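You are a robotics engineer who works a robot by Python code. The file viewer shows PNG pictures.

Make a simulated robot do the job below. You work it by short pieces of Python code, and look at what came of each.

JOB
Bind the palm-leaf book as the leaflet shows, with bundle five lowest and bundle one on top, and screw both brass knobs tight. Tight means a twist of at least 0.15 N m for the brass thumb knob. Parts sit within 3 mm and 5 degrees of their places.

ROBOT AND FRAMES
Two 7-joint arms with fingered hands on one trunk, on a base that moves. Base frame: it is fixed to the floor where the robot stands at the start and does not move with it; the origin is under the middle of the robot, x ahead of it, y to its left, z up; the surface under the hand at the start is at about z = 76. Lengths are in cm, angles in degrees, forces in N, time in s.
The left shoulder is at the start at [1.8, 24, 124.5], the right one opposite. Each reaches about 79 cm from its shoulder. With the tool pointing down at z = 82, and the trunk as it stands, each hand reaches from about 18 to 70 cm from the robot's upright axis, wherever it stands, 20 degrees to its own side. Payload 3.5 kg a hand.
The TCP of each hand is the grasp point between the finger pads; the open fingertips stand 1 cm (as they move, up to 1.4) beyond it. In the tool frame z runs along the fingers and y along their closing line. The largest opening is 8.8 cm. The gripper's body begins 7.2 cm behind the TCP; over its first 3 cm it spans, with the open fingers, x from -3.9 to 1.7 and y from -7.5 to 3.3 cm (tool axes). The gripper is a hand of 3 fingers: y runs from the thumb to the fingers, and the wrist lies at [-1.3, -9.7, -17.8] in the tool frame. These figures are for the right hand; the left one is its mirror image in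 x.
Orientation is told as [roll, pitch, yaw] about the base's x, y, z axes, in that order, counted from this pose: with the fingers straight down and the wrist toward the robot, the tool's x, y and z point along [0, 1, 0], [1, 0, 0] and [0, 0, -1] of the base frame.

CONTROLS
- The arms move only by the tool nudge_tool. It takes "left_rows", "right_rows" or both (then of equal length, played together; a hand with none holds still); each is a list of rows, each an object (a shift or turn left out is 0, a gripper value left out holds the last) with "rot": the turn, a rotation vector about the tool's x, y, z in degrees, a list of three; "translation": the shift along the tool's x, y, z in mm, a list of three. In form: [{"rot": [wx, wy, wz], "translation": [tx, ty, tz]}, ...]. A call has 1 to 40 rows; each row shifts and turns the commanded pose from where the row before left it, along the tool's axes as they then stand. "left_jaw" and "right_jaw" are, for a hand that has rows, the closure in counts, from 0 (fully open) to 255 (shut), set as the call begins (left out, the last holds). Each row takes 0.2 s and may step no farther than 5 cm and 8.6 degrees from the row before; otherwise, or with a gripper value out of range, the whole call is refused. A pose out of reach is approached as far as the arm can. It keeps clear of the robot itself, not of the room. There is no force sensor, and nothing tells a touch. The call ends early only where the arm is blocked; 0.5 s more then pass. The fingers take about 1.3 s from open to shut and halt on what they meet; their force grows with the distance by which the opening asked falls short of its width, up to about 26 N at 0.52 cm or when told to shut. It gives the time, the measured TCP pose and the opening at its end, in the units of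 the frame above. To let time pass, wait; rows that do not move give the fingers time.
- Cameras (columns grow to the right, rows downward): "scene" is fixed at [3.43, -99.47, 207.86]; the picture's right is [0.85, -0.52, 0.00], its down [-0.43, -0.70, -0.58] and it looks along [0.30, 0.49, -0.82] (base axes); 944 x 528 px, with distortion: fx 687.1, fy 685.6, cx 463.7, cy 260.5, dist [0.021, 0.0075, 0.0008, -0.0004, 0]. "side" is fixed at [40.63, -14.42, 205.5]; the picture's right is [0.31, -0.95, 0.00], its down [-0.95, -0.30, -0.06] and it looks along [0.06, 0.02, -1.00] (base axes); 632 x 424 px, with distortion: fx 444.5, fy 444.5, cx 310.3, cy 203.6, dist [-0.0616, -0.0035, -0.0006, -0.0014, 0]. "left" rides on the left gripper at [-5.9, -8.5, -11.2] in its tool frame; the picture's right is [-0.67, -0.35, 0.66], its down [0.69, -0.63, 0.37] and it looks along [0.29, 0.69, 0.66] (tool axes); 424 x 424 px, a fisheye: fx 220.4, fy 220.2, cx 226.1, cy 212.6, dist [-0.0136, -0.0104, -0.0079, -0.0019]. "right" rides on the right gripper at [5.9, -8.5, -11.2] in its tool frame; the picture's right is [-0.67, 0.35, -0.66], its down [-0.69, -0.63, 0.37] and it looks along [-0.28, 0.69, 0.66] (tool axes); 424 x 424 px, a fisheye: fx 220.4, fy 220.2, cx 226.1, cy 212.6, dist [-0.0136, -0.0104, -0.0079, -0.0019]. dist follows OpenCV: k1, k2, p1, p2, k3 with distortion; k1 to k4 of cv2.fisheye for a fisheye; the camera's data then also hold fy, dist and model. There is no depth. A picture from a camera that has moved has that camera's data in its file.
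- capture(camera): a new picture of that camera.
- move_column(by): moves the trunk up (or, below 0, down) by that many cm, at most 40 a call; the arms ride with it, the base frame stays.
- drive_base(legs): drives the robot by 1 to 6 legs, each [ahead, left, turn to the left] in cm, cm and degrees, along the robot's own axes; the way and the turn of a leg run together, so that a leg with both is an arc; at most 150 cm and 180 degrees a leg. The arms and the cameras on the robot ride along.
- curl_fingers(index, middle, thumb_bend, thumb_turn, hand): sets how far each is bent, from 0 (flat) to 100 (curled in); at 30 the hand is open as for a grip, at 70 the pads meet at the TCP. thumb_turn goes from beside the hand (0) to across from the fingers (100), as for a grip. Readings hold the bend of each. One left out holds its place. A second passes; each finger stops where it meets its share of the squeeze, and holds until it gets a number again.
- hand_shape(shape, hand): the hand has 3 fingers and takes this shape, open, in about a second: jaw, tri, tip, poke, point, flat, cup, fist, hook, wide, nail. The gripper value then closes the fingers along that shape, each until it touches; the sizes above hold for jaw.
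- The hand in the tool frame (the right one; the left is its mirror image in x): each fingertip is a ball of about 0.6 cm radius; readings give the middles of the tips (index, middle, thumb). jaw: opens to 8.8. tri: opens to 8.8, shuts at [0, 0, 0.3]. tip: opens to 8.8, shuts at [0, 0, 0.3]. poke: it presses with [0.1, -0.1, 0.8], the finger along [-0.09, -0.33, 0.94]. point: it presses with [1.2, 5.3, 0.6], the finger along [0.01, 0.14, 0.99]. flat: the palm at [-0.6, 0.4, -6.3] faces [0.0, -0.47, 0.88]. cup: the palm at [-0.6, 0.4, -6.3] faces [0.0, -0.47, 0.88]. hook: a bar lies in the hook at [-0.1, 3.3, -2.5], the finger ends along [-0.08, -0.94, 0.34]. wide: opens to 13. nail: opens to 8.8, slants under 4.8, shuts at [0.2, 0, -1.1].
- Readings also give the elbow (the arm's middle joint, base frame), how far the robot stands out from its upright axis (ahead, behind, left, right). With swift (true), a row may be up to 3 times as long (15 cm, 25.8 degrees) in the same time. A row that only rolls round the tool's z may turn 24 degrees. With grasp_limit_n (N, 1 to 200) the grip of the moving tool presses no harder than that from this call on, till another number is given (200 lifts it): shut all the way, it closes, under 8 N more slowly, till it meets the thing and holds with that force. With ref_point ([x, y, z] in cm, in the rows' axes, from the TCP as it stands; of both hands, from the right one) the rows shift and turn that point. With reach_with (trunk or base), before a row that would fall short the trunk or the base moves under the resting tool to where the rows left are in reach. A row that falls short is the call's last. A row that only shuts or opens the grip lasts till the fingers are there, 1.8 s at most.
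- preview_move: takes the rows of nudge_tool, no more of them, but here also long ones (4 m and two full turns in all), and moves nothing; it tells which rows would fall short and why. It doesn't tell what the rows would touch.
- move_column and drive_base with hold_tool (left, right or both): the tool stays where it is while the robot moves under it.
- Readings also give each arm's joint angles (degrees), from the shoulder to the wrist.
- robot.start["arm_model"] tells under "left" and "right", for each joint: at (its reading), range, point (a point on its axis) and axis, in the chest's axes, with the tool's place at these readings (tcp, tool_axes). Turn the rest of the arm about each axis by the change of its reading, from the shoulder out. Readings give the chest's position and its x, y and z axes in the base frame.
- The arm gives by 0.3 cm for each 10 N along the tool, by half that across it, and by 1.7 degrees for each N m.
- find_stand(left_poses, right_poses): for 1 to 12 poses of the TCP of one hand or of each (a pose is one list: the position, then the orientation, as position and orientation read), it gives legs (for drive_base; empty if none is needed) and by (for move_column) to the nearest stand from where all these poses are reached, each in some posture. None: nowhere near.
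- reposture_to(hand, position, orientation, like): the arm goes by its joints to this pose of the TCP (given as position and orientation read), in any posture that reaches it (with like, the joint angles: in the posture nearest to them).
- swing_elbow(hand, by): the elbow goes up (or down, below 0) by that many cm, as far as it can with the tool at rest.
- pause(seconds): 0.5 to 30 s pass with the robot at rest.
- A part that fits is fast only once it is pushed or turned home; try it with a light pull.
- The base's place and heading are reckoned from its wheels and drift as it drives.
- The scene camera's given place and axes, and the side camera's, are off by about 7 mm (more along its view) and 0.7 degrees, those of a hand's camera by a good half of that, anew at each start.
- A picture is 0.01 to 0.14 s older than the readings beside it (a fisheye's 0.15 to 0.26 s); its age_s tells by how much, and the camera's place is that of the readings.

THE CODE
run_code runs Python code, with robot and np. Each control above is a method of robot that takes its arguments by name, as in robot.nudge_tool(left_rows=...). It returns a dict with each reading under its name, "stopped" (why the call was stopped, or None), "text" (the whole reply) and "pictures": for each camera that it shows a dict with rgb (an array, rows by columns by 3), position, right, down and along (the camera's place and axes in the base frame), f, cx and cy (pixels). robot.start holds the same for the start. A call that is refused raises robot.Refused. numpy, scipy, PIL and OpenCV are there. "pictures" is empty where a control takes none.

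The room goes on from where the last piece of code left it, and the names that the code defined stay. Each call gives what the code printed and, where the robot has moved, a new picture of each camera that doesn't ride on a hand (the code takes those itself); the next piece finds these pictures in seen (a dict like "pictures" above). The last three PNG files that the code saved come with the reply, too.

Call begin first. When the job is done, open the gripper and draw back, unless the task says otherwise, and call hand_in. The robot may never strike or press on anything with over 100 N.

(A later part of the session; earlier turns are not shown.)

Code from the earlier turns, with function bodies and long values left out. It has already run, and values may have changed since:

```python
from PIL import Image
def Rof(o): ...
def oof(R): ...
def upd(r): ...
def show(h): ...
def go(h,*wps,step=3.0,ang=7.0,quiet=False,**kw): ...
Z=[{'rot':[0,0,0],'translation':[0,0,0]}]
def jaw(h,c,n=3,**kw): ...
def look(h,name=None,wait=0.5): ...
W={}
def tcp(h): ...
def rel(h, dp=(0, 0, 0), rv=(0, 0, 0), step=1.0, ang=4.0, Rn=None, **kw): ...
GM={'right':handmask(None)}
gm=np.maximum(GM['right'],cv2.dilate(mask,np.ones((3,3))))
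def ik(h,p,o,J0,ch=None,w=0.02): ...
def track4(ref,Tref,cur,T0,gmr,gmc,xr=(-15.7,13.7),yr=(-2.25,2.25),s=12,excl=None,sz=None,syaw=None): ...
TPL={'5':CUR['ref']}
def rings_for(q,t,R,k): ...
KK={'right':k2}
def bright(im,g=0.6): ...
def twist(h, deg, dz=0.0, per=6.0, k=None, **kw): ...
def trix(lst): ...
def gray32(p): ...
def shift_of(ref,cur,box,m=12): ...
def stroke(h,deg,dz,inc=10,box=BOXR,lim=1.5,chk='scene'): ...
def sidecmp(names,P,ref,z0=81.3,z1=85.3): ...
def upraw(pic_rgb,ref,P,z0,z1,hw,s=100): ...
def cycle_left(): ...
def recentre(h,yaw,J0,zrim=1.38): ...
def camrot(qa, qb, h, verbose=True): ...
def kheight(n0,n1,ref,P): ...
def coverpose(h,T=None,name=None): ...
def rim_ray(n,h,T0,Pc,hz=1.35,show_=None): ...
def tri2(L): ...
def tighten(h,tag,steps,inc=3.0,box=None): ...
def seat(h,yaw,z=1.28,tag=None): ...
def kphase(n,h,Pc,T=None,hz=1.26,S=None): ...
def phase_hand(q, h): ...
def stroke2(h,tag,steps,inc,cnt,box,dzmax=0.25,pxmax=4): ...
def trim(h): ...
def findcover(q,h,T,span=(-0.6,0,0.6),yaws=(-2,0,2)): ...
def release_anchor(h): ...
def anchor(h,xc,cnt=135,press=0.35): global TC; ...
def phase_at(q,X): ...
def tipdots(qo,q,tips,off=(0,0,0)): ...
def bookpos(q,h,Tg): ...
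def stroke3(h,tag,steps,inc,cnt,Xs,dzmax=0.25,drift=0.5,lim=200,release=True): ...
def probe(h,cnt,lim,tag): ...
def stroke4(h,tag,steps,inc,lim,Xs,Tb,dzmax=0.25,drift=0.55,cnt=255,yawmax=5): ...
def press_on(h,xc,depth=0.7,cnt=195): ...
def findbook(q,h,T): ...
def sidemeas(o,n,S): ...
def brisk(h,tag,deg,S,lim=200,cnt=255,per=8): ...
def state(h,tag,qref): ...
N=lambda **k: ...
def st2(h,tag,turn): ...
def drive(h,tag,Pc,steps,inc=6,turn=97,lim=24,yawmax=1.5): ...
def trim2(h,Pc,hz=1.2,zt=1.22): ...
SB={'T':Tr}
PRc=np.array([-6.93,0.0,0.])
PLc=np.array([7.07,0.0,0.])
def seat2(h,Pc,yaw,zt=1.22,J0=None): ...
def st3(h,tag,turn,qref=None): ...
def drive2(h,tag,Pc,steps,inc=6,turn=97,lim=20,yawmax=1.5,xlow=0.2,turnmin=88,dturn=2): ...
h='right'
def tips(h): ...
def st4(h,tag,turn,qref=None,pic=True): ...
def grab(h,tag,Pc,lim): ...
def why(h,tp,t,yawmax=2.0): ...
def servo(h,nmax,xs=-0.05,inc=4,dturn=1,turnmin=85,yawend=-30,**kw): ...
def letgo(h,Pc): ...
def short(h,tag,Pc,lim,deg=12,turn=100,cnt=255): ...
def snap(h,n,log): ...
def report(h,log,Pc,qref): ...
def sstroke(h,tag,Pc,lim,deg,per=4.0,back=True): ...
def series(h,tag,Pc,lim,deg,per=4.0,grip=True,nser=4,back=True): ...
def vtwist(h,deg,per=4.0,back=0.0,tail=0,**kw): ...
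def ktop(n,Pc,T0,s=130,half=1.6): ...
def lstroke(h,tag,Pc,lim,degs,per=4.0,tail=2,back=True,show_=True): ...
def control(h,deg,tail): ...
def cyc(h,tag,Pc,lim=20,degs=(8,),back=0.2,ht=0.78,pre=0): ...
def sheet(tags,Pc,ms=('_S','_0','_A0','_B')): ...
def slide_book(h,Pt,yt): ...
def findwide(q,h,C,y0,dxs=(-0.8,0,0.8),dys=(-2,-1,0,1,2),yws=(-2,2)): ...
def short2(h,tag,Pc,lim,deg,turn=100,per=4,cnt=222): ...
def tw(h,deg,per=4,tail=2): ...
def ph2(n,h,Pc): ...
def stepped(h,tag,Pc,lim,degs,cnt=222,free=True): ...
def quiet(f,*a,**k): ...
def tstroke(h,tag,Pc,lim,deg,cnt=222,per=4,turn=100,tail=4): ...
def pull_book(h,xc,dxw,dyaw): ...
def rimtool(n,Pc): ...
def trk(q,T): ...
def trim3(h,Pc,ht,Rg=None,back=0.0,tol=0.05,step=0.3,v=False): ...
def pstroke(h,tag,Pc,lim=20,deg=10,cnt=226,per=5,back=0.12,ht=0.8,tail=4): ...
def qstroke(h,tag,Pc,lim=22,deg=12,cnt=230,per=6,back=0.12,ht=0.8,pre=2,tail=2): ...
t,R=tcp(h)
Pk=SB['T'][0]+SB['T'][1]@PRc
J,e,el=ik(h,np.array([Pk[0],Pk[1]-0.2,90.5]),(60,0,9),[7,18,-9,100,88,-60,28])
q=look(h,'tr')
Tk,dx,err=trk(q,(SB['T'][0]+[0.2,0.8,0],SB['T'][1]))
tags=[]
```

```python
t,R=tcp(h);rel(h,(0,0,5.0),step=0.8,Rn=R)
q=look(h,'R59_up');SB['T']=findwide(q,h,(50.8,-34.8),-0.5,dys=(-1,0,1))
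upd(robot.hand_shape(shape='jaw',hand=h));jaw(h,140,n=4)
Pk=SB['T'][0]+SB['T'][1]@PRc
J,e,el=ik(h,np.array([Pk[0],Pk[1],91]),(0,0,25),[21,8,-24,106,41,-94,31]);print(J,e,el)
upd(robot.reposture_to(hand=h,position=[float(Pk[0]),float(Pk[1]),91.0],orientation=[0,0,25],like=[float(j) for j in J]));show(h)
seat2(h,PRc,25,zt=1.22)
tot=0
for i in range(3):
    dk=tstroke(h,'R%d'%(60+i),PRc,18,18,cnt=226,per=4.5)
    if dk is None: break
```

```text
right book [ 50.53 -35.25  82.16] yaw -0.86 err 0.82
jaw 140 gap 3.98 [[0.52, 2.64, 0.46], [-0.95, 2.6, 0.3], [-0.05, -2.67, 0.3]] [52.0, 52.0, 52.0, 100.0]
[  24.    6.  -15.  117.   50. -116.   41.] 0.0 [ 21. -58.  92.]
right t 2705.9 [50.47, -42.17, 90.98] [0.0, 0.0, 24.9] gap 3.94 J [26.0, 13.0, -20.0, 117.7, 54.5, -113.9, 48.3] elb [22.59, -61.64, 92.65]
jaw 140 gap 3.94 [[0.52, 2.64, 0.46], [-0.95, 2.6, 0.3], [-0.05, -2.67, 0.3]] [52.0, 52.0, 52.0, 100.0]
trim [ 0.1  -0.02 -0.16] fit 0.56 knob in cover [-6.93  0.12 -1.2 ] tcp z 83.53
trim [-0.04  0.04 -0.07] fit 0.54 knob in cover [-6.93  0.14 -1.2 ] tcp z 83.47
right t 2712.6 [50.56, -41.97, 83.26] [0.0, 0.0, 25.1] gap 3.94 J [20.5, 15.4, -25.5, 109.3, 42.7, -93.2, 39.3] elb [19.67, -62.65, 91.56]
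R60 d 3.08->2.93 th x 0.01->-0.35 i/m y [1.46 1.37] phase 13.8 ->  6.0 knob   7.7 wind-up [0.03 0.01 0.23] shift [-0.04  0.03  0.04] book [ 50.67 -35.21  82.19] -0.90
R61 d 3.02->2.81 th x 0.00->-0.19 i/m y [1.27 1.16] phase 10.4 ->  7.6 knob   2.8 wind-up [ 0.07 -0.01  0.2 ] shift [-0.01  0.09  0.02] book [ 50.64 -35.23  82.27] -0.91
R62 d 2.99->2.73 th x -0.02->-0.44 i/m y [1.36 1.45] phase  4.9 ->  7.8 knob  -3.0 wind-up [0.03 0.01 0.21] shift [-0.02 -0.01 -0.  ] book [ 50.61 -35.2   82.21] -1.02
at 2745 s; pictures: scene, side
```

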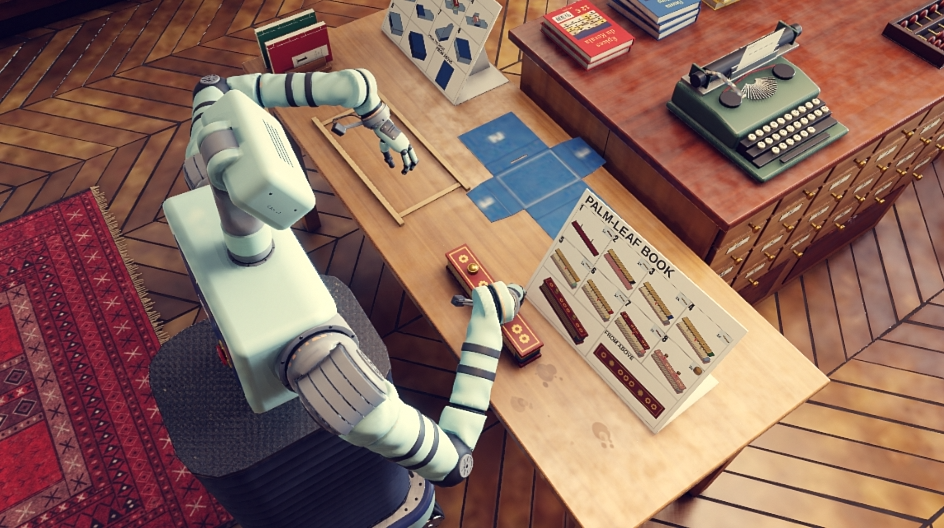

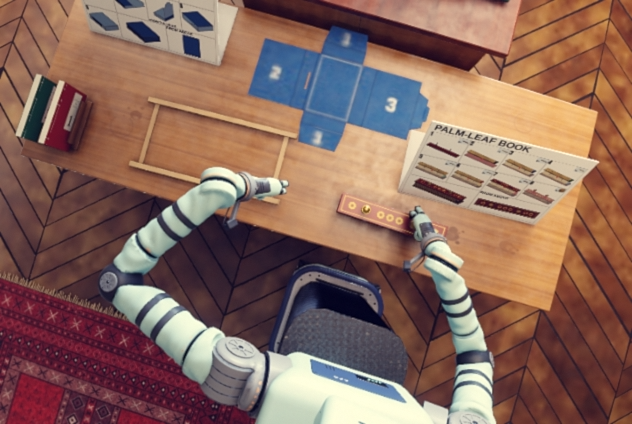

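```python
def ostroke(h,tag,Pc,lim,deg,turn=97,lim0=12,per=5,tail=4,pre=1):
    quiet(trim2,h,Pc,zt=1.22)
    look(h,tag+'_S');p0=ph2(tag+'_S',h,Pc);log=[]
    N(**{h+'_rows':Z*2,h+'_jaw':175},grasp_limit_n=7);N(**{h+'_rows':Z*3,h+'_jaw':212})
    N(**{h+'_rows':Z*2,h+'_jaw':255},grasp_limit_n=lim0)
    if turn<100: upd(robot.curl_fingers(hand=h,thumb_turn=turn))
    tp,d=snap(h,tag+'_0',log);d0=d;tot=0
    if d>2.7 and tp[2,0]<0.55:
        n=int(np.ceil(deg/per));k=KK[h]
        N(**{h+'_rows':Z*pre+[{'rot':[0,0,deg/n]}]*n+Z*tail},ref_point=[float(k[0]),float(k[1]),0.0],grasp_limit_n=lim);tot=deg;tp,d=snap(h,tag+'_A',log)
    if d<2.35:
        print(tag,'POPPED',log[0][2].tolist(),tp.tolist());t,R=tcp(h);rel(h,(0,0,2.5),step=0.5,Rn=R);return None
    N(**{h+'_rows':Z*4,h+'_jaw':150});qb=look(h,tag+'_B');x=camrot(qb,W[log[-1][0]],h,verbose=False)
    if tot: tw(h,-tot,6,0)
    q=look(h,tag+'_E');p1=ph2(tag+'_E',h,Pc);SB['T']=track4(*TPL['c'],q,SB['T'],gm,GM[h])[0]
    dk=(p0-p1+5)%30-5
    print(tag,'hand',tot,'d %.2f->%.2f'%(d0,d),'th x %.2f->%.2f'%(log[0][2][2,0],tp[2,0]),'i',tp[0,:2],'m',tp[1,:2],'phase %4.1f -> %4.1f'%(p0,p1),'knob %5.1f'%dk,'wind-up',x[:3].round(2),'shift',x[3:].round(2),'book',SB['T'][0].round(2),'%.2f'%oof(SB['T'][1])[2])
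    return dk
tw(h,18,4.5,4);qa=look(h,None,0);N(**{h+'_rows':Z*9,h+'_jaw':150});qb=look(h);print('control',camrot(qb,qa,h,verbose=False).round(2));tw(h,-18,6,0)
for i in range(3):
    if ostroke(h,'R%d'%(63+i),PRc,22,20,turn=98) is None: break
```

```text
control [ 0.04 -0.   -0.07  0.    0.01 -0.01]
R63 hand 20 d 3.01->2.95 th x 0.28->0.04 i [0.56 1.34] m [-0.92  1.3 ] phase 10.5 ->  5.2 knob   5.3 wind-up [-0.13 -0.01  0.27] shift [ 0.05 -0.1   0.02] book [ 50.59 -35.26  82.26] -0.96
R64 hand 20 d 3.12->3.06 th x 0.34->-0.04 i [0.57 1.57] m [-1.    1.21] phase  5.2 -> 10.0 knob  -4.8 wind-up [-0.11  0.07  0.22] shift [-0.01 -0.11 -0.03] book [ 50.59 -35.09  82.13] -1.11
R65 hand 20 d 2.97->3.07 th x 0.17->-0.02 i [0.51 1.42] m [-0.94  1.21] phase  2.9 ->  5.4 knob  -2.5 wind-up [-0.05  0.04  0.18] shift [ 0.02 -0.1   0.01] book [ 50.65 -35.04  82.3 ] -1.25
at 2785 s; pictures: scene, side
```

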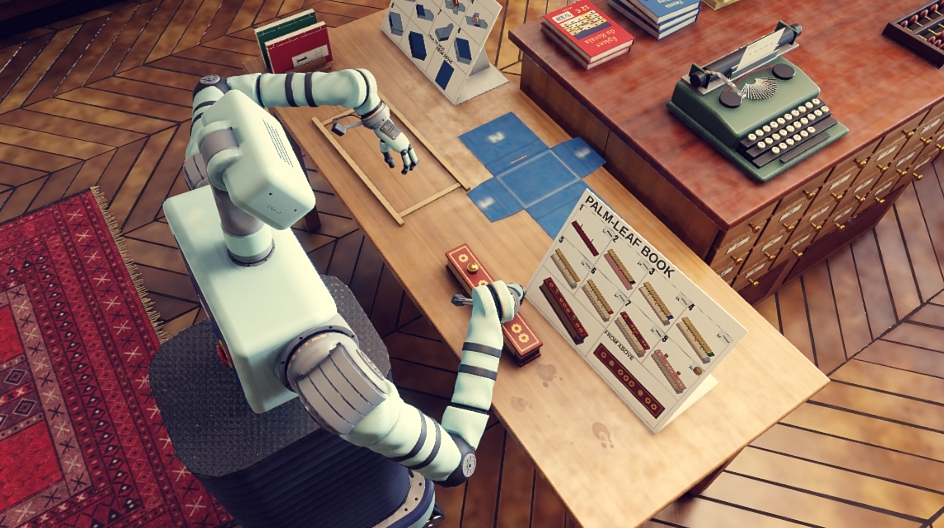

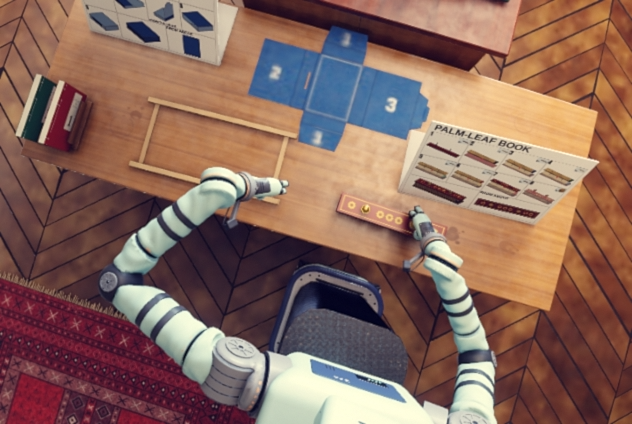

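```python
def fstroke(h,tag,Pc,lim,steps=5,inc=9,turn=98,turnmin=93):
    quiet(trim2,h,Pc,zt=1.22)
    look(h,tag+'_S');p0=ph2(tag+'_S',h,Pc);log=[]
    N(**{h+'_rows':Z*2,h+'_jaw':175},grasp_limit_n=7);N(**{h+'_rows':Z*3,h+'_jaw':212})
    N(**{h+'_rows':Z*2,h+'_jaw':255},grasp_limit_n=lim)
    upd(robot.curl_fingers(hand=h,thumb_turn=turn));tot=0;tr=[]
    for i in range(steps):
        tp=tips(h);d=tp[:2,1].mean()-tp[2,1]
        if d<2.6 or tp[2,0]>0.6 or tp[0,0]>0.9: break
        tw(h,inc,4.5,4 if i==steps-1 else 0);tot+=inc;tp=tips(h);d=tp[:2,1].mean()-tp[2,1];tr.append((turn,tp[2,0],tp[0,1],tp[1,1],round(d,2)))
        if tp[1,1]-tp[0,1]>0.2 or d<2.6: break
        if i<steps-1 and tp[2,0]<0.12 and turn>turnmin: turn-=1;upd(robot.curl_fingers(hand=h,thumb_turn=turn))
    if i<steps-1: N(**{h+'_rows':Z*2})
    tp,d=snap(h,tag+'_A',log);print(tag,[tuple(float(v) for v in x) for x in tr])
    if d<2.35:
        print(tag,'POPPED',tp.tolist());t,R=tcp(h);rel(h,(0,0,2.5),step=0.5,Rn=R);return None
    N(**{h+'_rows':Z*4,h+'_jaw':150});qb=look(h,tag+'_B');x=camrot(qb,W[tag+'_A'],h,verbose=False)
    SB['T']=track4(*TPL['c'],qb,SB['T'],gm,GM[h])[0];quiet(trim2,h,Pc,zt=1.22)
    if tot: tw(h,-tot,6,0)
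    q=look(h,tag+'_E');p1=ph2(tag+'_E',h,Pc);SB['T']=track4(*TPL['c'],q,SB['T'],gm,GM[h])[0]
    dk=(p0-p1+5)%30-5
    print('   hand',tot,'phase %4.1f -> %4.1f'%(p0,p1),'knob %5.1f'%dk,'wind-up',x[:3].round(2),'= %.2f N m'%((x[2]+0.07)/1.7),'shift',x[3:].round(2),'book',SB['T'][0].round(2),'%.2f'%oof(SB['T'][1])[2])
    return dk
for i in range(2):
    if fstroke(h,'R%d'%(66+i),PRc,16,steps=5,inc=8) is None: break
```

```text
R66 [(98.0, 0.36, 1.56, 1.25, 2.72), (98.0, 0.11, 1.52, 1.25, 2.82)]
R66 POPPED [[0.45, 0.68, 0.04], [-0.87, 1.25, 0.19], [0.82, -0.83, 0.0]]
at 2795 s; pictures: scene, side
```

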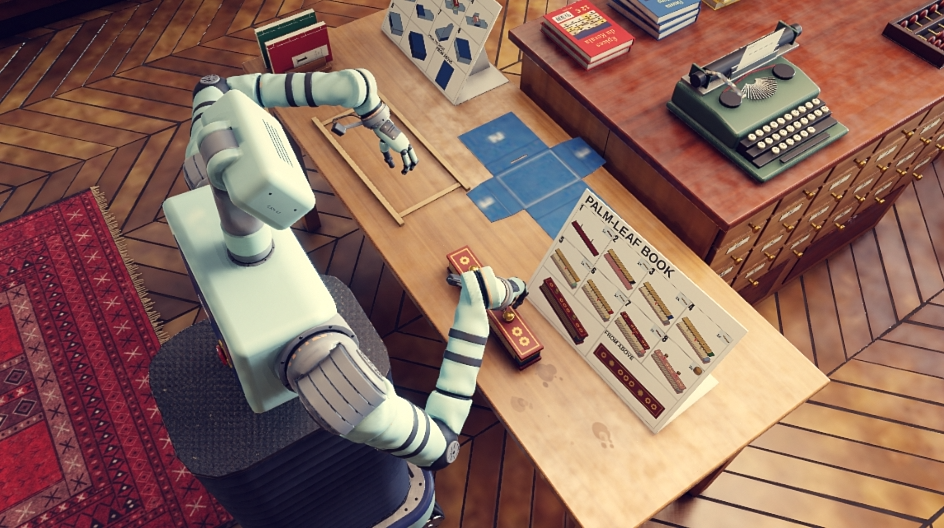

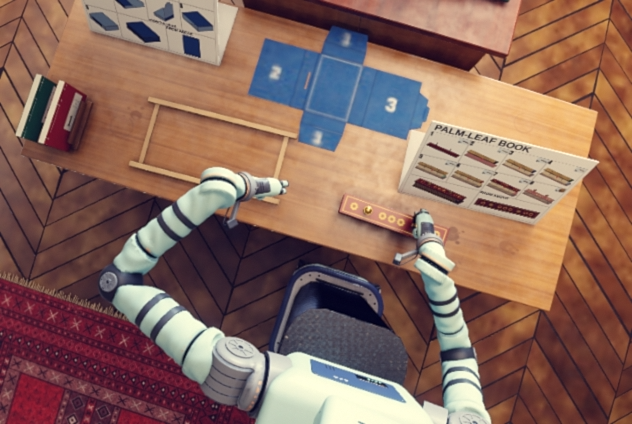

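```python
t,R=tcp(h);rel(h,(0,0,1.7),step=0.7,Rn=R);jaw(h,140,n=4)
q=look(h,'R66_up');SB['T']=findwide(q,h,(50.6,-35.6),-1.2,dys=(-0.8,0,0.8))
seat2(h,PRc,25,zt=1.22)
def hstroke(h,tag,Pc,lim=24,deg=14,cnt=235,per=7,pre=2,tail=4):
    quiet(trim2,h,Pc,zt=1.22)
    look(h,tag+'_S');p0=ph2(tag+'_S',h,Pc);log=[]
    N(**{h+'_rows':Z*2,h+'_jaw':175},grasp_limit_n=7);N(**{h+'_rows':Z*3,h+'_jaw':212})
    tp,d=snap(h,tag+'_0',log);d0=d;tot=0
    if d>2.8:
        n=int(np.ceil(deg/per));k=KK[h]
        N(**{h+'_rows':Z*pre+[{'rot':[0,0,deg/n]}]*n+Z*tail,h+'_jaw':cnt},ref_point=[float(k[0]),float(k[1]),0.0],grasp_limit_n=lim);tot=deg;tp,d=snap(h,tag+'_A',log)
    if d<2.3:
        print(tag,'POPPED',log[0][2].tolist(),tp.tolist());t,R=tcp(h);rel(h,(0,0,2.5),step=0.5,Rn=R);return None
    N(**{h+'_rows':Z*4,h+'_jaw':150});qb=look(h,tag+'_B');x=camrot(qb,W[log[-1][0]],h,verbose=False)
    if tot: tw(h,-tot,6,0)
    q=look(h,tag+'_E');p1=ph2(tag+'_E',h,Pc);SB['T']=track4(*TPL['c'],q,SB['T'],gm,GM[h])[0]
    dk=(p0-p1+5)%30-5
    print(tag,'hand',tot,'d %.2f->%.2f'%(d0,d),'th x %.2f'%tp[2,0],'i',tp[0,:2],'m',tp[1,:2],'phase %4.1f -> %4.1f'%(p0,p1),'wind-up',x[:3].round(2),'= %.2f N m'%((x[2]+0.07)/1.7),'shift',x[3:].round(2),'book',SB['T'][0].round(2),'%.2f'%oof(SB['T'][1])[2])
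    return dk
for i in range(4):
    if hstroke(h,'R%d'%(70+i),PRc) is None: break
```

```text
jaw 140 gap 3.88 [[0.54, 2.61, 0.41], [-0.88, 2.57, 0.29], [0.03, -2.71, 0.29]] [52.0, 52.0, 53.0, 100.0]
right book [ 50.4  -35.76  82.19] yaw -1.81 err 0.85
jaw 140 gap 3.88 [[0.54, 2.61, 0.41], [-0.88, 2.57, 0.29], [0.03, -2.71, 0.29]] [52.0, 52.0, 53.0, 100.0]
trim [ 0.01 -0.01 -0.12] fit 0.61 knob in cover [-6.93  0.12 -1.2 ] tcp z 83.36
trim [ 0.09  0.02 -0.03] fit 0.49 knob in cover [-6.94  0.14 -1.2 ] tcp z 83.27
right t 2804.6 [50.27, -42.68, 83.37] [0.0, -0.2, 24.9] gap 3.88 J [21.8, 20.7, -28.8, 110.5, 44.8, -91.2, 43.3] elb [20.28, -65.44, 92.67]
R70 hand 14 d 3.18->2.89 th x -0.32 i [0.09 1.39] m [-0.98  1.19] phase  4.6 -> 14.8 wind-up [ 0.04 -0.09  0.49] = 0.33 N m shift [-0.02 -0.05 -0.04] book [ 50.51 -35.82  82.18] -1.86
R71 hand 14 d 3.15->2.89 th x -0.17 i [0.4  1.38] m [-0.87  1.4 ] phase  3.8 ->  3.4 wind-up [0.1  0.02 0.07] = 0.08 N m shift [-0.04  0.07 -0.03] book [ 50.4  -35.92  82.21] -1.80
R72 hand 14 d 3.13->2.67 th x -0.37 i [0.52 1.28] m [-1.03  1.37] phase  1.3 ->  3.2 wind-up [ 0.02 -0.11  0.2 ] = 0.16 N m shift [-0.04  0.04 -0.  ] book [ 50.46 -35.87  82.14] -1.69
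R73 hand 14 d 3.26->2.71 th x -0.32 i [0.21 1.35] m [-0.9   1.25] phase  4.2 ->  4.8 wind-up [ 0.09 -0.03  0.13] = 0.12 N m shift [-0.02  0.04 -0.  ] book [ 50.58 -35.85  82.12] -1.69
at 2843 s; pictures: scene, side
```

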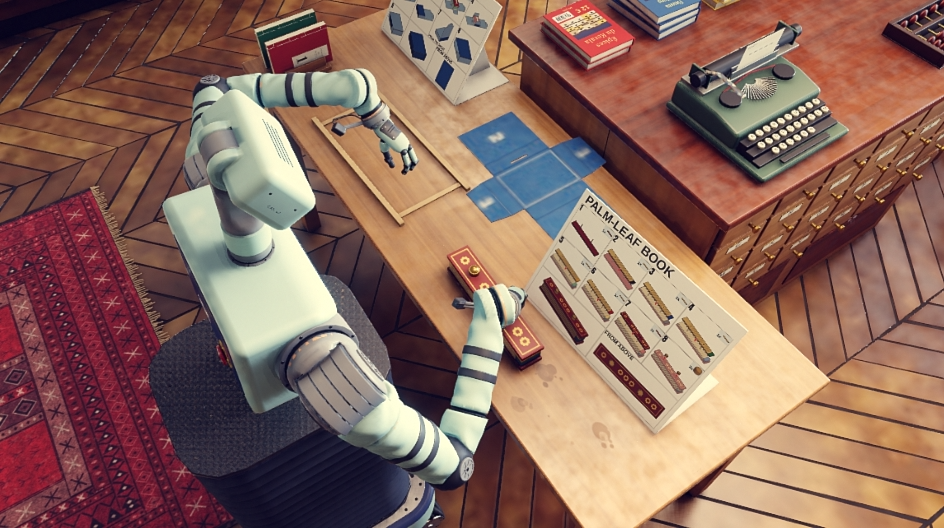

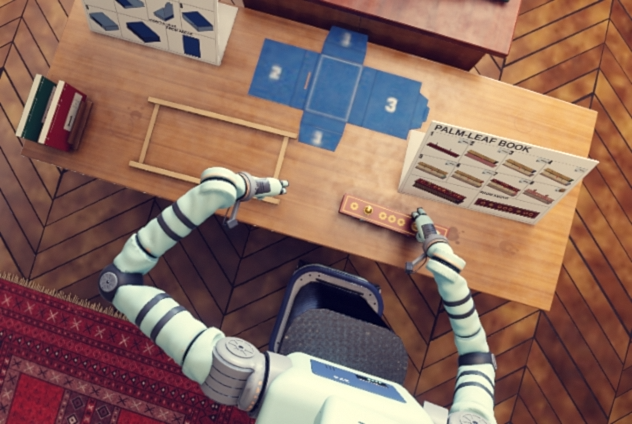

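```python
ok=True
for i in range(2):
    if ostroke(h,'R%d'%(74+i),PRc,16,22,turn=98,lim0=16,per=5.5,pre=0) is None: ok=False;break
if ok:
    t,R=tcp(h);rel(h,(0,0,4.0),step=0.8,Rn=R)
    seat2(h,PLc,26,zt=1.22)
    for i in range(3):
        if ostroke(h,'L%d'%(60+i),PLc,16,22,turn=98,lim0=16 if i else 12,per=5.5,pre=0) is None: break
```

```text
R74 hand 22 d 2.93->3.01 th x 0.25->0.01 i [0.65 1.54] m [-0.92  1.3 ] phase  4.3 ->  3.6 knob   0.7 wind-up [-0.06 -0.05  0.32] shift [-0.06 -0.09  0.04] book [ 50.51 -35.82  82.18] -1.77
R75 hand 22 d 2.94->2.98 th x 0.33->0.10 i [0.54 1.57] m [-0.93  1.26] phase  1.5 -> 28.5 knob   3.0 wind-up [-0.11  0.06  0.29] shift [-0.03 -0.08 -0.03] book [ 50.62 -35.53  82.23] -1.99
jaw 140 gap 3.93 [[0.64, 2.55, 0.32], [-0.93, 2.66, 0.26], [-0.04, -2.6, 0.16]] [52.0, 52.0, 51.0, 100.0]
trim [ 0.11 -0.08 -0.02] fit 0.60 knob in cover [ 7.05  0.08 -1.2 ] tcp z 83.43
trim [-0.05 -0.04 -0.07] fit 0.56 knob in cover [ 7.05  0.09 -1.2 ] tcp z 83.33
right t 2875.7 [50.77, -28.31, 83.43] [0.3, -0.1, 25.6] gap 3.93 J [40.7, 12.6, -50.2, 95.6, 39.9, -89.6, 65.4] elb [29.0, -58.85, 96.43]
L60 hand 22 d 2.96->2.81 th x 0.53->-0.05 i [0.65 1.31] m [-0.9   1.37] phase 15.8 -> 13.4 knob   2.4 wind-up [0.06 0.01 0.16] shift [0.   0.02 0.06] book [ 50.65 -35.7   82.31] -2.44
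L61 POPPED [[0.57, 1.3, 0.32], [-0.87, 1.43, 0.31], [0.49, -1.51, 0.19]] [[0.55, 1.05, 0.35], [-1.01, 1.4, 0.28], [1.06, -0.99, 0.09]]
at 2896 s; pictures: scene, side
```

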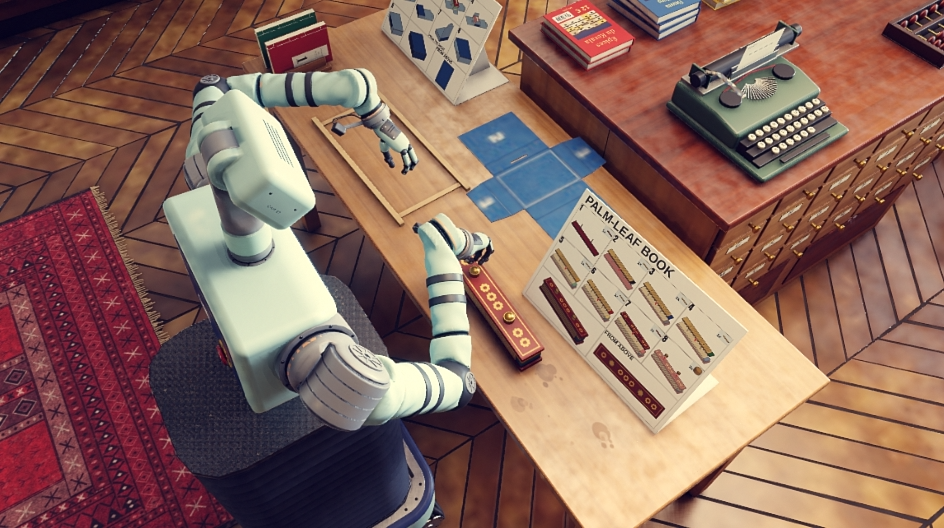

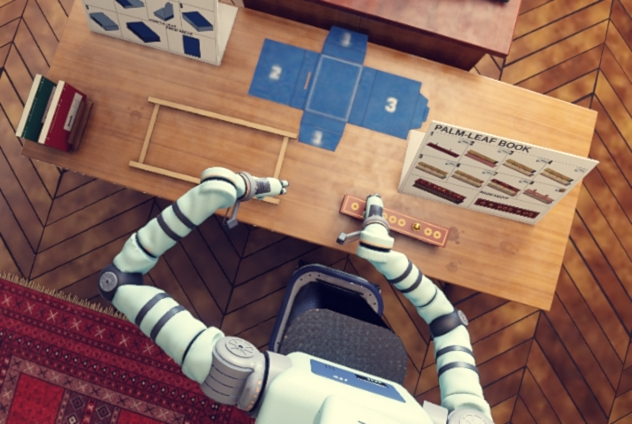

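```python
t,R=tcp(h);rel(h,(0,0,1.7),step=0.7,Rn=R);jaw(h,140,n=4)
q=look(h,'L61_up');SB['T']=findwide(q,h,(50.6,-36.0),-2.5,dys=(-0.8,0,0.8));ps=[kphase('L61_up',h,PLc,SB['T'])]
seat2(h,PLc,26,zt=1.22)
for i in range(2):
    look(h,'tmp');ps.append(kphase('tmp',h,PLc,SB['T']));tw(h,-3,4,0)
pm=np.degrees(np.angle(np.mean(np.exp(12j*np.radians(ps)))))/12%30;yw=(pm+oof(SB['T'][1])[2]-6.7-10)%30+10;print('phase',pm,'yaw for the same facets',yw)
tw(h,32-yw,4,0);quiet(trim2,h,PLc,zt=1.22)
for i in range(3):
    if ostroke(h,'L%d'%(62+i),PLc,16,22,turn=98,lim0=16 if i else 14,per=5.5,pre=0) is None: break
```

```text
jaw 140 gap 3.72 [[0.53, 2.6, 0.27], [-0.85, 2.52, 0.32], [-0.04, -2.55, 0.34]] [52.0, 52.0, 53.0, 100.0]
right book [ 50.4  -35.94  82.15] yaw -2.03 err 0.89
L61_up  corner  15.8 deg (to the cover) amp 0.013  rms 0.011 fit 0.34  hand yaw 4
jaw 140 gap 3.72 [[0.53, 2.6, 0.27], [-0.85, 2.52, 0.32], [-0.04, -2.55, 0.34]] [52.0, 52.0, 53.0, 100.0]
trim [ 0.    0.04 -0.09] fit 0.56 knob in cover [ 7.03  0.05 -1.2 ] tcp z 83.43
trim [ 0.02 -0.09 -0.03] fit 0.44 knob in cover [ 7.05  0.08 -1.2 ] tcp z 83.34
right t 2906.3 [50.63, -28.82, 83.26] [-0.2, 0.3, 26.0] gap 3.72 J [44.0, 16.1, -54.5, 96.6, 42.5, -88.8, 69.6] elb [30.19, -60.22, 97.47]
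tmp     corner  15.7 deg (to the cover) amp 0.010  rms 0.013 fit 0.59  hand yaw 26
tmp     corner  15.5 deg (to the cover) amp 0.006  rms 0.013 fit 0.60  hand yaw 29
phase 15.662774850948788 yaw for the same facets 36.985388524534336
L62 POPPED [[0.49, 1.53, 0.38], [-0.97, 1.29, 0.23], [0.17, -1.58, 0.17]] [[0.4, 0.78, 0.1], [-0.95, 1.1, 0.13], [1.01, 0.14, -0.35]]
at 2919 s; pictures: scene, side
```

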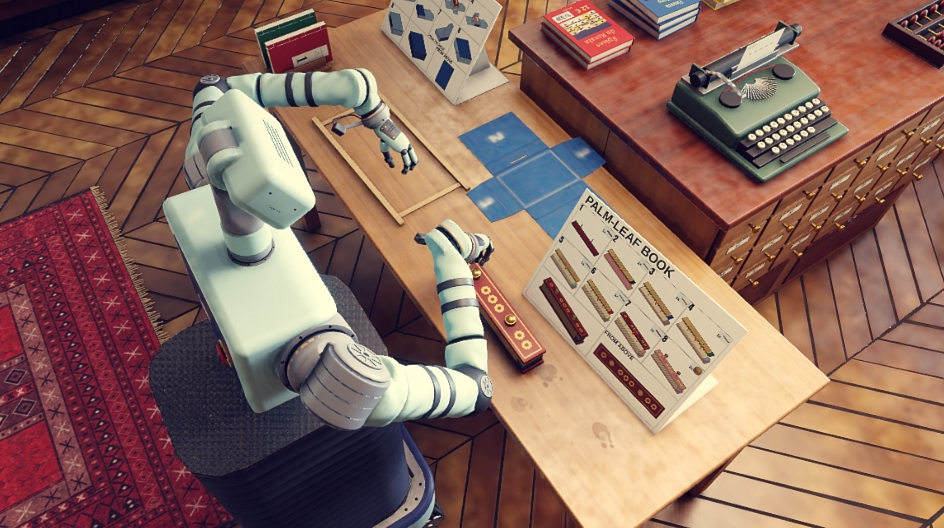

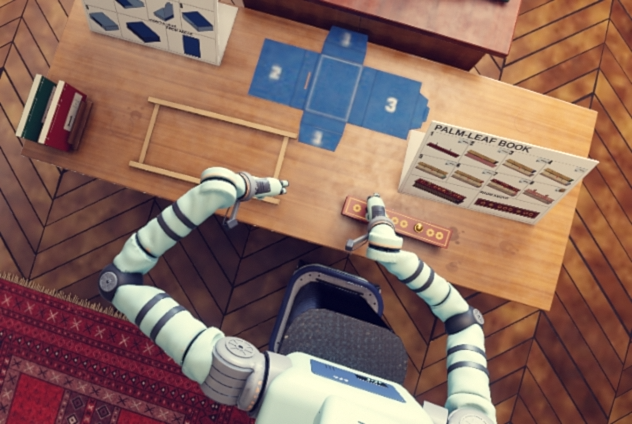

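```python
t,R=tcp(h);rel(h,(0,0,1.7),step=0.7,Rn=R);jaw(h,140,n=4)
q=look(h,'L62_up');SB['T']=findwide(q,h,(50.3,-36.6),-2.2,dys=(-0.8,0,0.8));kphase('L62_up',h,PLc,SB['T'])
seat2(h,PLc,26,zt=1.22,J0=[32,8,-40,100,38,-90,55])
for i in range(4):
    if tstroke(h,'L%d'%(65+i),PLc,18,18,cnt=226,per=4.5) is None: break
```

```text
jaw 140 gap 3.82 [[0.48, 2.56, 0.32], [-0.94, 2.52, 0.32], [-0.05, -2.67, 0.3]] [52.0, 52.0, 53.0, 100.0]
right book [ 50.21 -36.65  82.31] yaw -1.42 err 0.84
L62_up  corner  17.9 deg (to the cover) amp 0.008  rms 0.009 fit 0.40  hand yaw 15
jaw 140 gap 3.82 [[0.48, 2.56, 0.32], [-0.94, 2.52, 0.32], [-0.05, -2.67, 0.3]] [52.0, 52.0, 53.0, 100.0]
trim [ 0.06 -0.04 -0.15] fit 0.52 knob in cover [ 7.05  0.1  -1.2 ] tcp z 83.47
trim [-0.06 -0.03 -0.03] fit 0.61 knob in cover [ 7.07  0.07 -1.2 ] tcp z 83.35
right t 2928.7 [50.35, -29.51, 83.22] [0.2, -0.1, 26.0] gap 3.82 J [38.7, 13.8, -49.1, 98.2, 39.9, -90.3, 64.1] elb [27.89, -59.55, 96.0]
L65 d 2.96->2.68 th x 0.10->-0.32 i/m y [1.28 1.51] phase 13.8 -> 12.9 knob   0.9 wind-up [ 0.07 -0.09  0.06] shift [-0.04  0.12 -0.01] book [ 50.3  -36.76  82.14] -1.86
L66 d 2.78->2.74 th x 0.11->-0.16 i/m y [1.24 1.49] phase 14.5 -> 16.3 knob  -1.9 wind-up [ 0.11 -0.02  0.1 ] shift [ 0.05  0.05 -0.  ] book [ 50.4  -36.8   82.19] -2.25
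L67 d 2.90->2.62 th x 0.11->-0.32 i/m y [1.25 1.57] phase 17.5 -> 14.7 knob   2.8 wind-up [ 0.02 -0.11  0.09] shift [-0.    0.1   0.03] book [ 50.44 -37.05  82.28] -2.86
L68 d 2.91->2.73 th x 0.03->-0.25 i/m y [1.25 1.48] phase 12.7 -> 16.0 knob  -3.4 wind-up [ 0.02 -0.03  0.08] shift [ 0.01  0.04 -0.04] book [ 50.59 -37.33  82.2 ] -3.60
at 2972 s; pictures: scene, side
```

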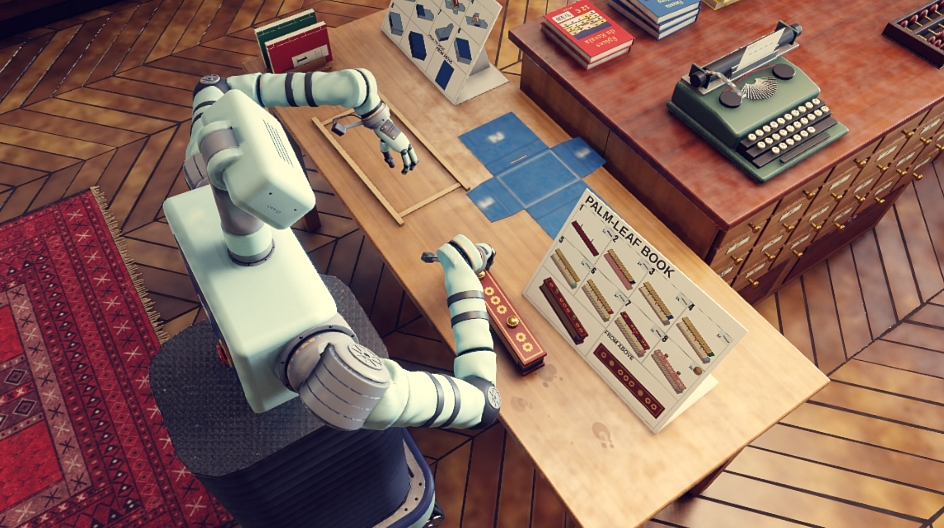

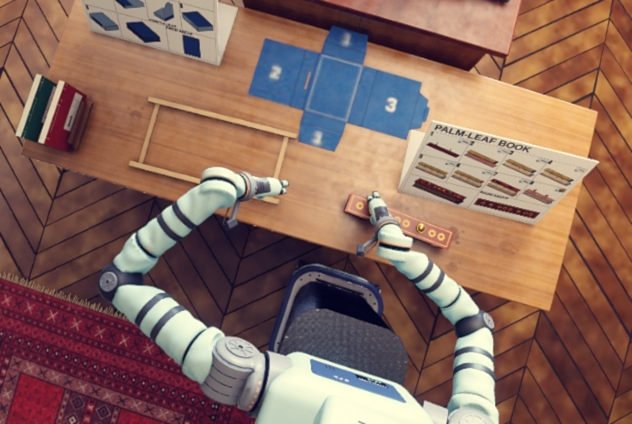

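```python
tw(h,24,6,0);show(h);quiet(trim2,h,PLc,zt=1.22)
ok=True
for i in range(2):
    if tstroke(h,'L%d'%(70+i),PLc,18,18,cnt=226,per=4.5) is None: ok=False;break
if ok:
    for i in range(2):
        if ostroke(h,'L%d'%(72+i),PLc,14,20,turn=99,lim0=14,per=5,pre=0) is None: break
show(h)
```

```text
right t 2973.6 [50.91, -29.75, 83.41] [-0.1, 0.0, 2.0] gap 3.65 J [38.0, 6.3, -48.5, 94.5, 32.1, -106.9, 90.8] elb [27.52, -55.79, 94.89]
L70 d 3.02->2.80 th x 0.03->-0.32 i/m y [1.41 1.3 ] phase 10.9 -> 12.8 knob  -1.9 wind-up [ 0.06 -0.02  0.13] shift [-0.01  0.05 -0.01] book [ 50.6  -37.29  82.16] -3.88
L71 d 2.94->2.70 th x -0.03->-0.32 i/m y [1.27 1.32] phase 14.1 -> 12.4 knob   1.7 wind-up [0.03 0.01 0.16] shift [-0.02  0.08 -0.01] book [ 50.74 -37.25  82.1 ] -4.01
L72 hand 20 d 3.09->2.99 th x 0.23->-0.19 i [0.6 1.5] m [-0.95  1.31] phase 14.9 -> 11.0 knob   3.9 wind-up [-0.02 -0.01  0.24] shift [-0.03 -0.    0.05] book [ 50.61 -37.25  82.21] -3.92
L73 hand 20 d 3.05->2.96 th x 0.25->-0.24 i [0.62 1.45] m [-0.93  1.44] phase 10.8 -> 13.3 knob  -2.5 wind-up [0.01 0.   0.27] shift [-0.02  0.03  0.02] book [ 50.75 -37.36  82.4 ] -4.04
right t 3018.2 [51.23, -30.05, 83.4] [-0.4, -0.2, 2.0] gap 3.55 J [40.7, 9.0, -51.3, 94.9, 35.2, -107.0, 94.2] elb [28.62, -57.06, 95.99]
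at 3018 s; pictures: scene, side
```

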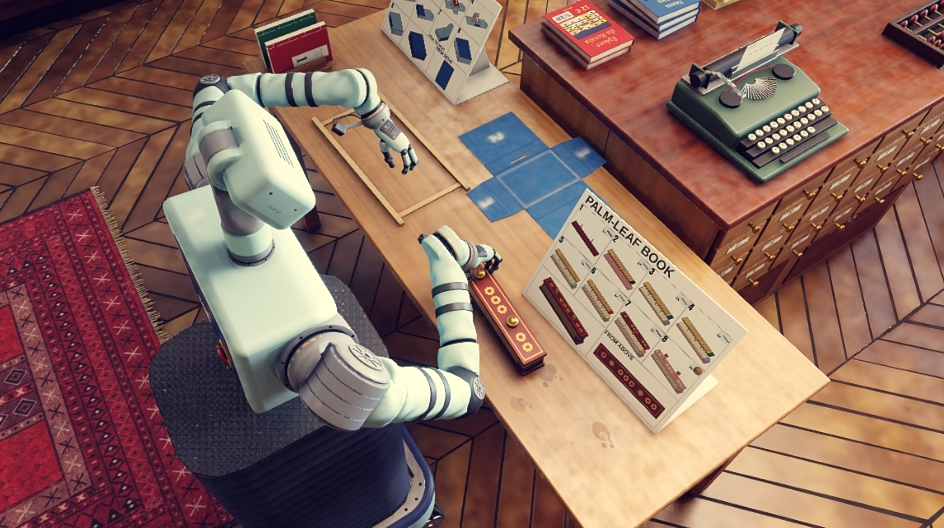

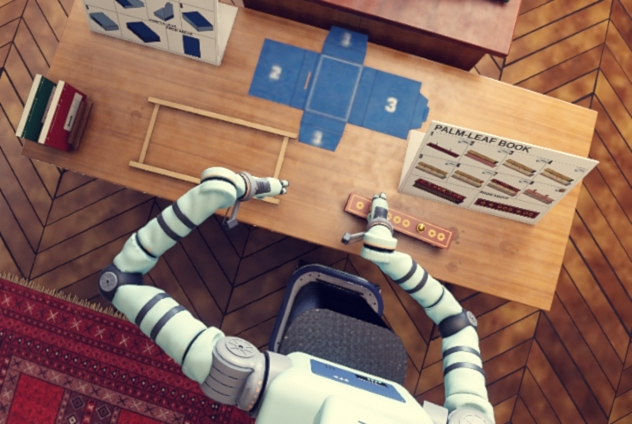

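```python
for i in range(3):
    if ostroke(h,'L%d'%(74+i),PLc,17,22,turn=98,lim0=17,per=5.5,pre=0) is None: break
show(h)
```

```text
L74 hand 22 d 3.08->2.63 th x 0.28->0.34 i [0.47 1.31] m [-0.93  1.39] phase  8.0 -> 17.1 knob  21.0 wind-up [ 0.12 -0.02  0.09] shift [0.01 0.19 0.06] book [ 50.7  -37.42  82.14] -3.88
L75 hand 22 d 3.02->2.58 th x 0.33->0.34 i [0.47 1.29] m [-0.99  1.5 ] phase 11.9 -> 18.2 knob  23.7 wind-up [ 0.04  0.02 -0.01] shift [-0.03  0.13 -0.02] book [ 50.56 -37.69  82.16] -3.74
L76 hand 22 d 3.06->2.87 th x 0.29->0.01 i [0.6 1.3] m [-0.96  1.28] phase  9.5 -> 11.1 knob  -1.6 wind-up [0.02 0.05 0.41] shift [0.   0.   0.03] book [ 50.7  -37.48  82.28] -4.47
right t 3052.2 [51.16, -30.44, 83.38] [-0.2, -0.2, 2.0] gap 3.62 J [41.5, 10.7, -52.9, 95.3, 36.5, -106.5, 95.8] elb [29.01, -57.62, 96.58]
at 3052 s; pictures: scene, side
```

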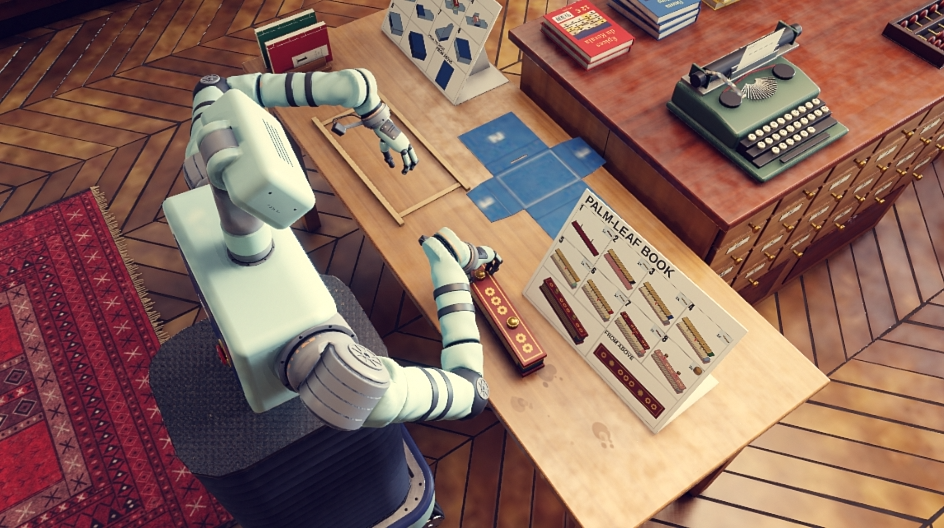

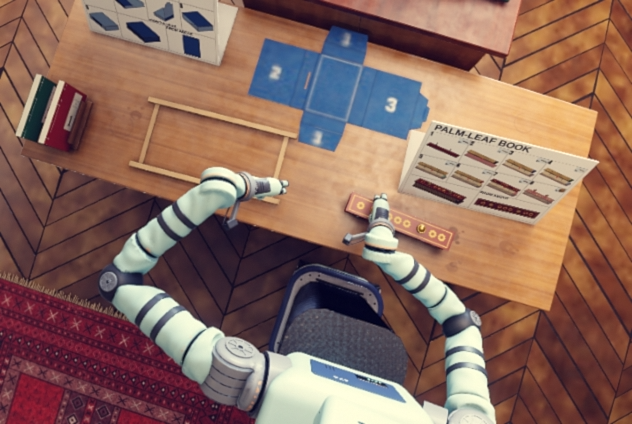

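```python
t,R=tcp(h);rel(h,(0,0,4.2),step=0.8,Rn=R)
q=pull_book(h,11.3,-2.3,6.0)
T=SB['T'];yb=oof(T[1])[2]
print('tmpl range: cover ends', (T[0]+T[1]@np.array([-15.5,0,0])).round(2),(T[0]+T[1]@np.array([15.5,0,0])).round(2))
t,R=tcp(h);rel(h,(0,0,3.0),step=1.0,Rn=R);jaw(h,232,n=5,grasp_limit_n=10)
E=T[0]+T[1]@np.array([-20.0,0,0])
J,e,el=ik(h,np.array([E[0],E[1],90.]),(30,0,yb),[10,12,-12,108,55,-85,40]);print(J,e,el)
upd(robot.reposture_to(hand=h,position=[float(E[0]),float(E[1]),90.0],orientation=[30,0,float(yb)],like=[float(j) for j in J]));show(h)
q=look(h,'push0');SB['T']=findbook(q,h,SB['T'])
Image.fromarray(np.asarray(q['rgb'])).resize((848,848),Image.LANCZOS).save('a.png')
```

```text
jaw 45 gap 7.16 [[0.59, 4.18, 0.34], [-0.9, 4.25, 0.3], [0.01, -4.35, 0.25]] [37.0, 37.0, 38.0, 99.0]
jaw 85 gap 5.76 [[0.41, 3.47, 0.27], [-0.86, 3.55, 0.31], [0.01, -3.43, 0.33]] [44.0, 44.0, 44.0, 99.0]
jaw 130 gap 4.57 [[0.47, 2.86, 0.38], [-0.83, 3.0, 0.28], [0.01, -2.81, 0.22]] [49.0, 48.0, 50.0, 100.0]
jaw 45 gap 7.24 [[0.69, 4.29, 0.31], [-0.87, 4.2, 0.32], [0.02, -4.29, 0.18]] [36.0, 37.0, 38.0, 98.0]
right book [ 49.33 -37.29  82.2 ] yaw 1.02 err 0.62
tmpl range: cover ends [ 49.61 -52.78  82.2 ] [ 49.06 -21.79  82.2 ]
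jaw 232 gap 0.77 [[0.49, 1.05, 0.25], [-0.88, 1.01, 0.42], [0.03, -1.15, 0.25]] [66.0, 66.0, 67.0, 100.0]
[  9.  27.   6. 116.  76. -91.  49.] 0.0 [ 14. -70.  93.]
right t 3073.2 [49.85, -57.34, 90.04] [30.0, 0.2, 0.9] gap 0.77 J [9.1, 30.9, 3.3, 116.2, 76.0, -87.7, 50.4] elb [13.83, -72.29, 93.91]
right book [ 49.32 -37.3   82.17] yaw 1.19 err 0.63
at 3074 s; pictures: scene, side, a.png
```

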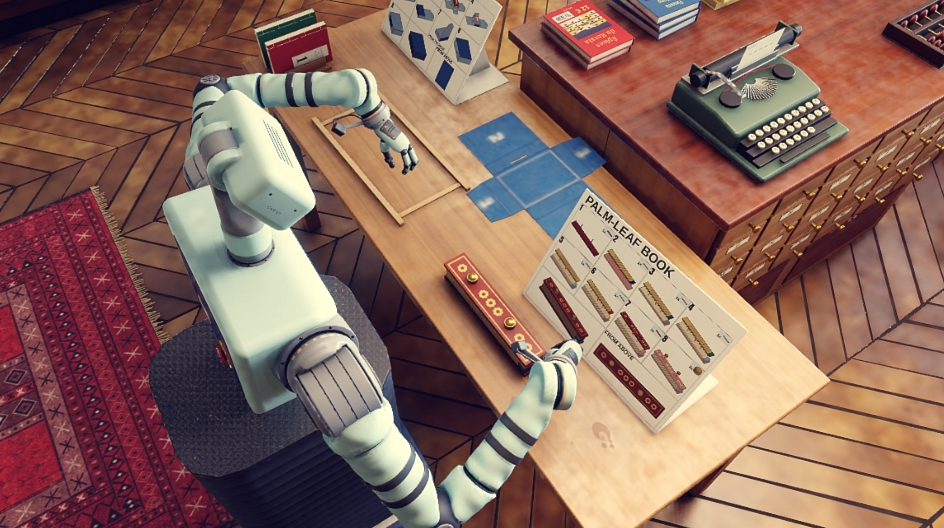

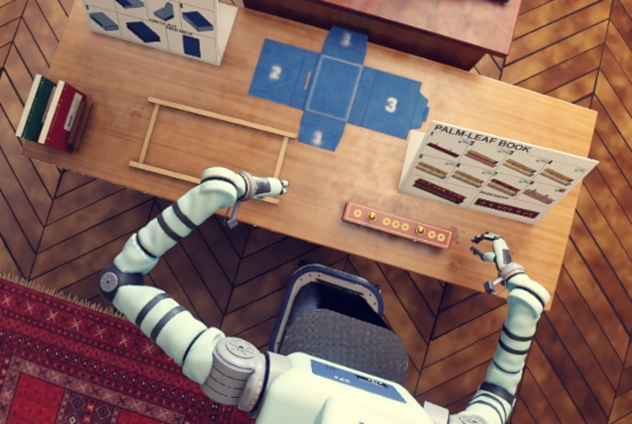

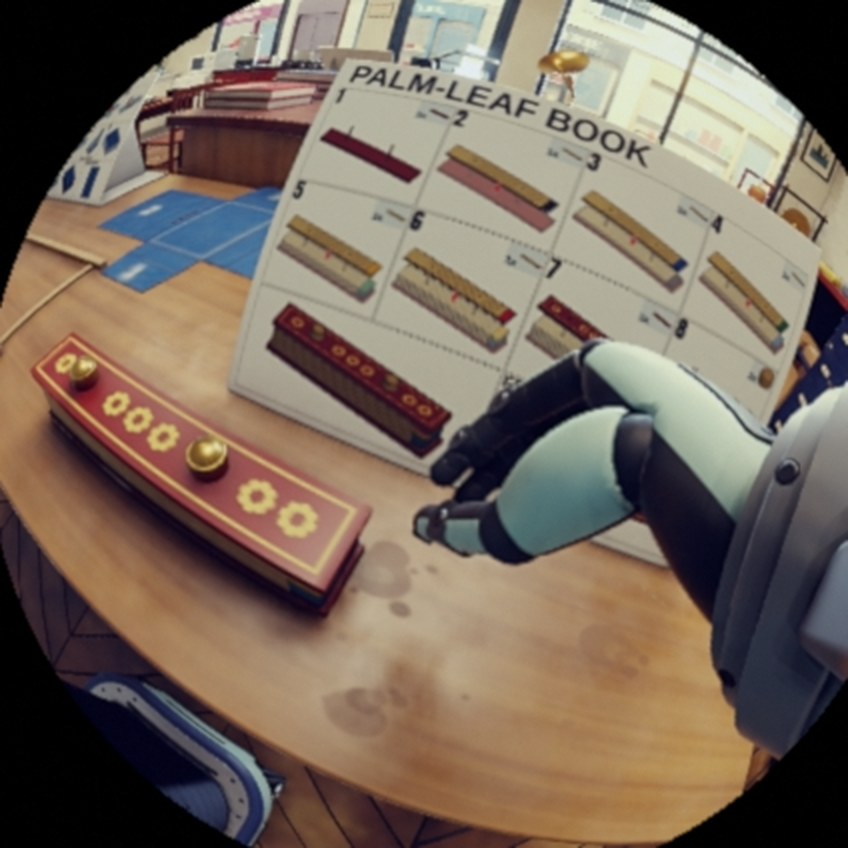

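```python
yb=oof(SB['T'][1])[2];Rg=Rof((30,0,yb));T=SB['T'];ux=T[1][:,0]
E=T[0]+T[1]@np.array([-19.5,0.1,0]);go(h,((E[0],E[1],79.0),(30,0,yb)),step=1.0)
rel(h,ux*5.0+[0.2,0,0],step=0.3,Rn=Rg)
q=look(h,'push1');SB['T']=findwide(q,h,T[0]+ux*2.5,yb,dys=(-1,0,1));show(h)
Image.fromarray(np.asarray(q['rgb'])).resize((848,848),Image.LANCZOS).save('a.png')
```

```text
right t 3076.6 [49.75, -56.8, 79.09] [29.7, -0.1, 1.4] gap 0.77 J [4.4, 21.8, 1.0, 101.5, 66.9, -71.4, 27.9] elb [11.31, -67.98, 91.74]
right book [ 49.24 -34.92  82.15] yaw 1.63 err 0.69
right t 3080.7 [49.82, -52.09, 78.87] [29.6, -0.2, 1.3] gap 0.72 J [5.1, 16.1, -2.7, 103.7, 58.6, -72.1, 32.5] elb [11.93, -64.87, 90.56]
at 3081 s; pictures: scene, side, a.png
```

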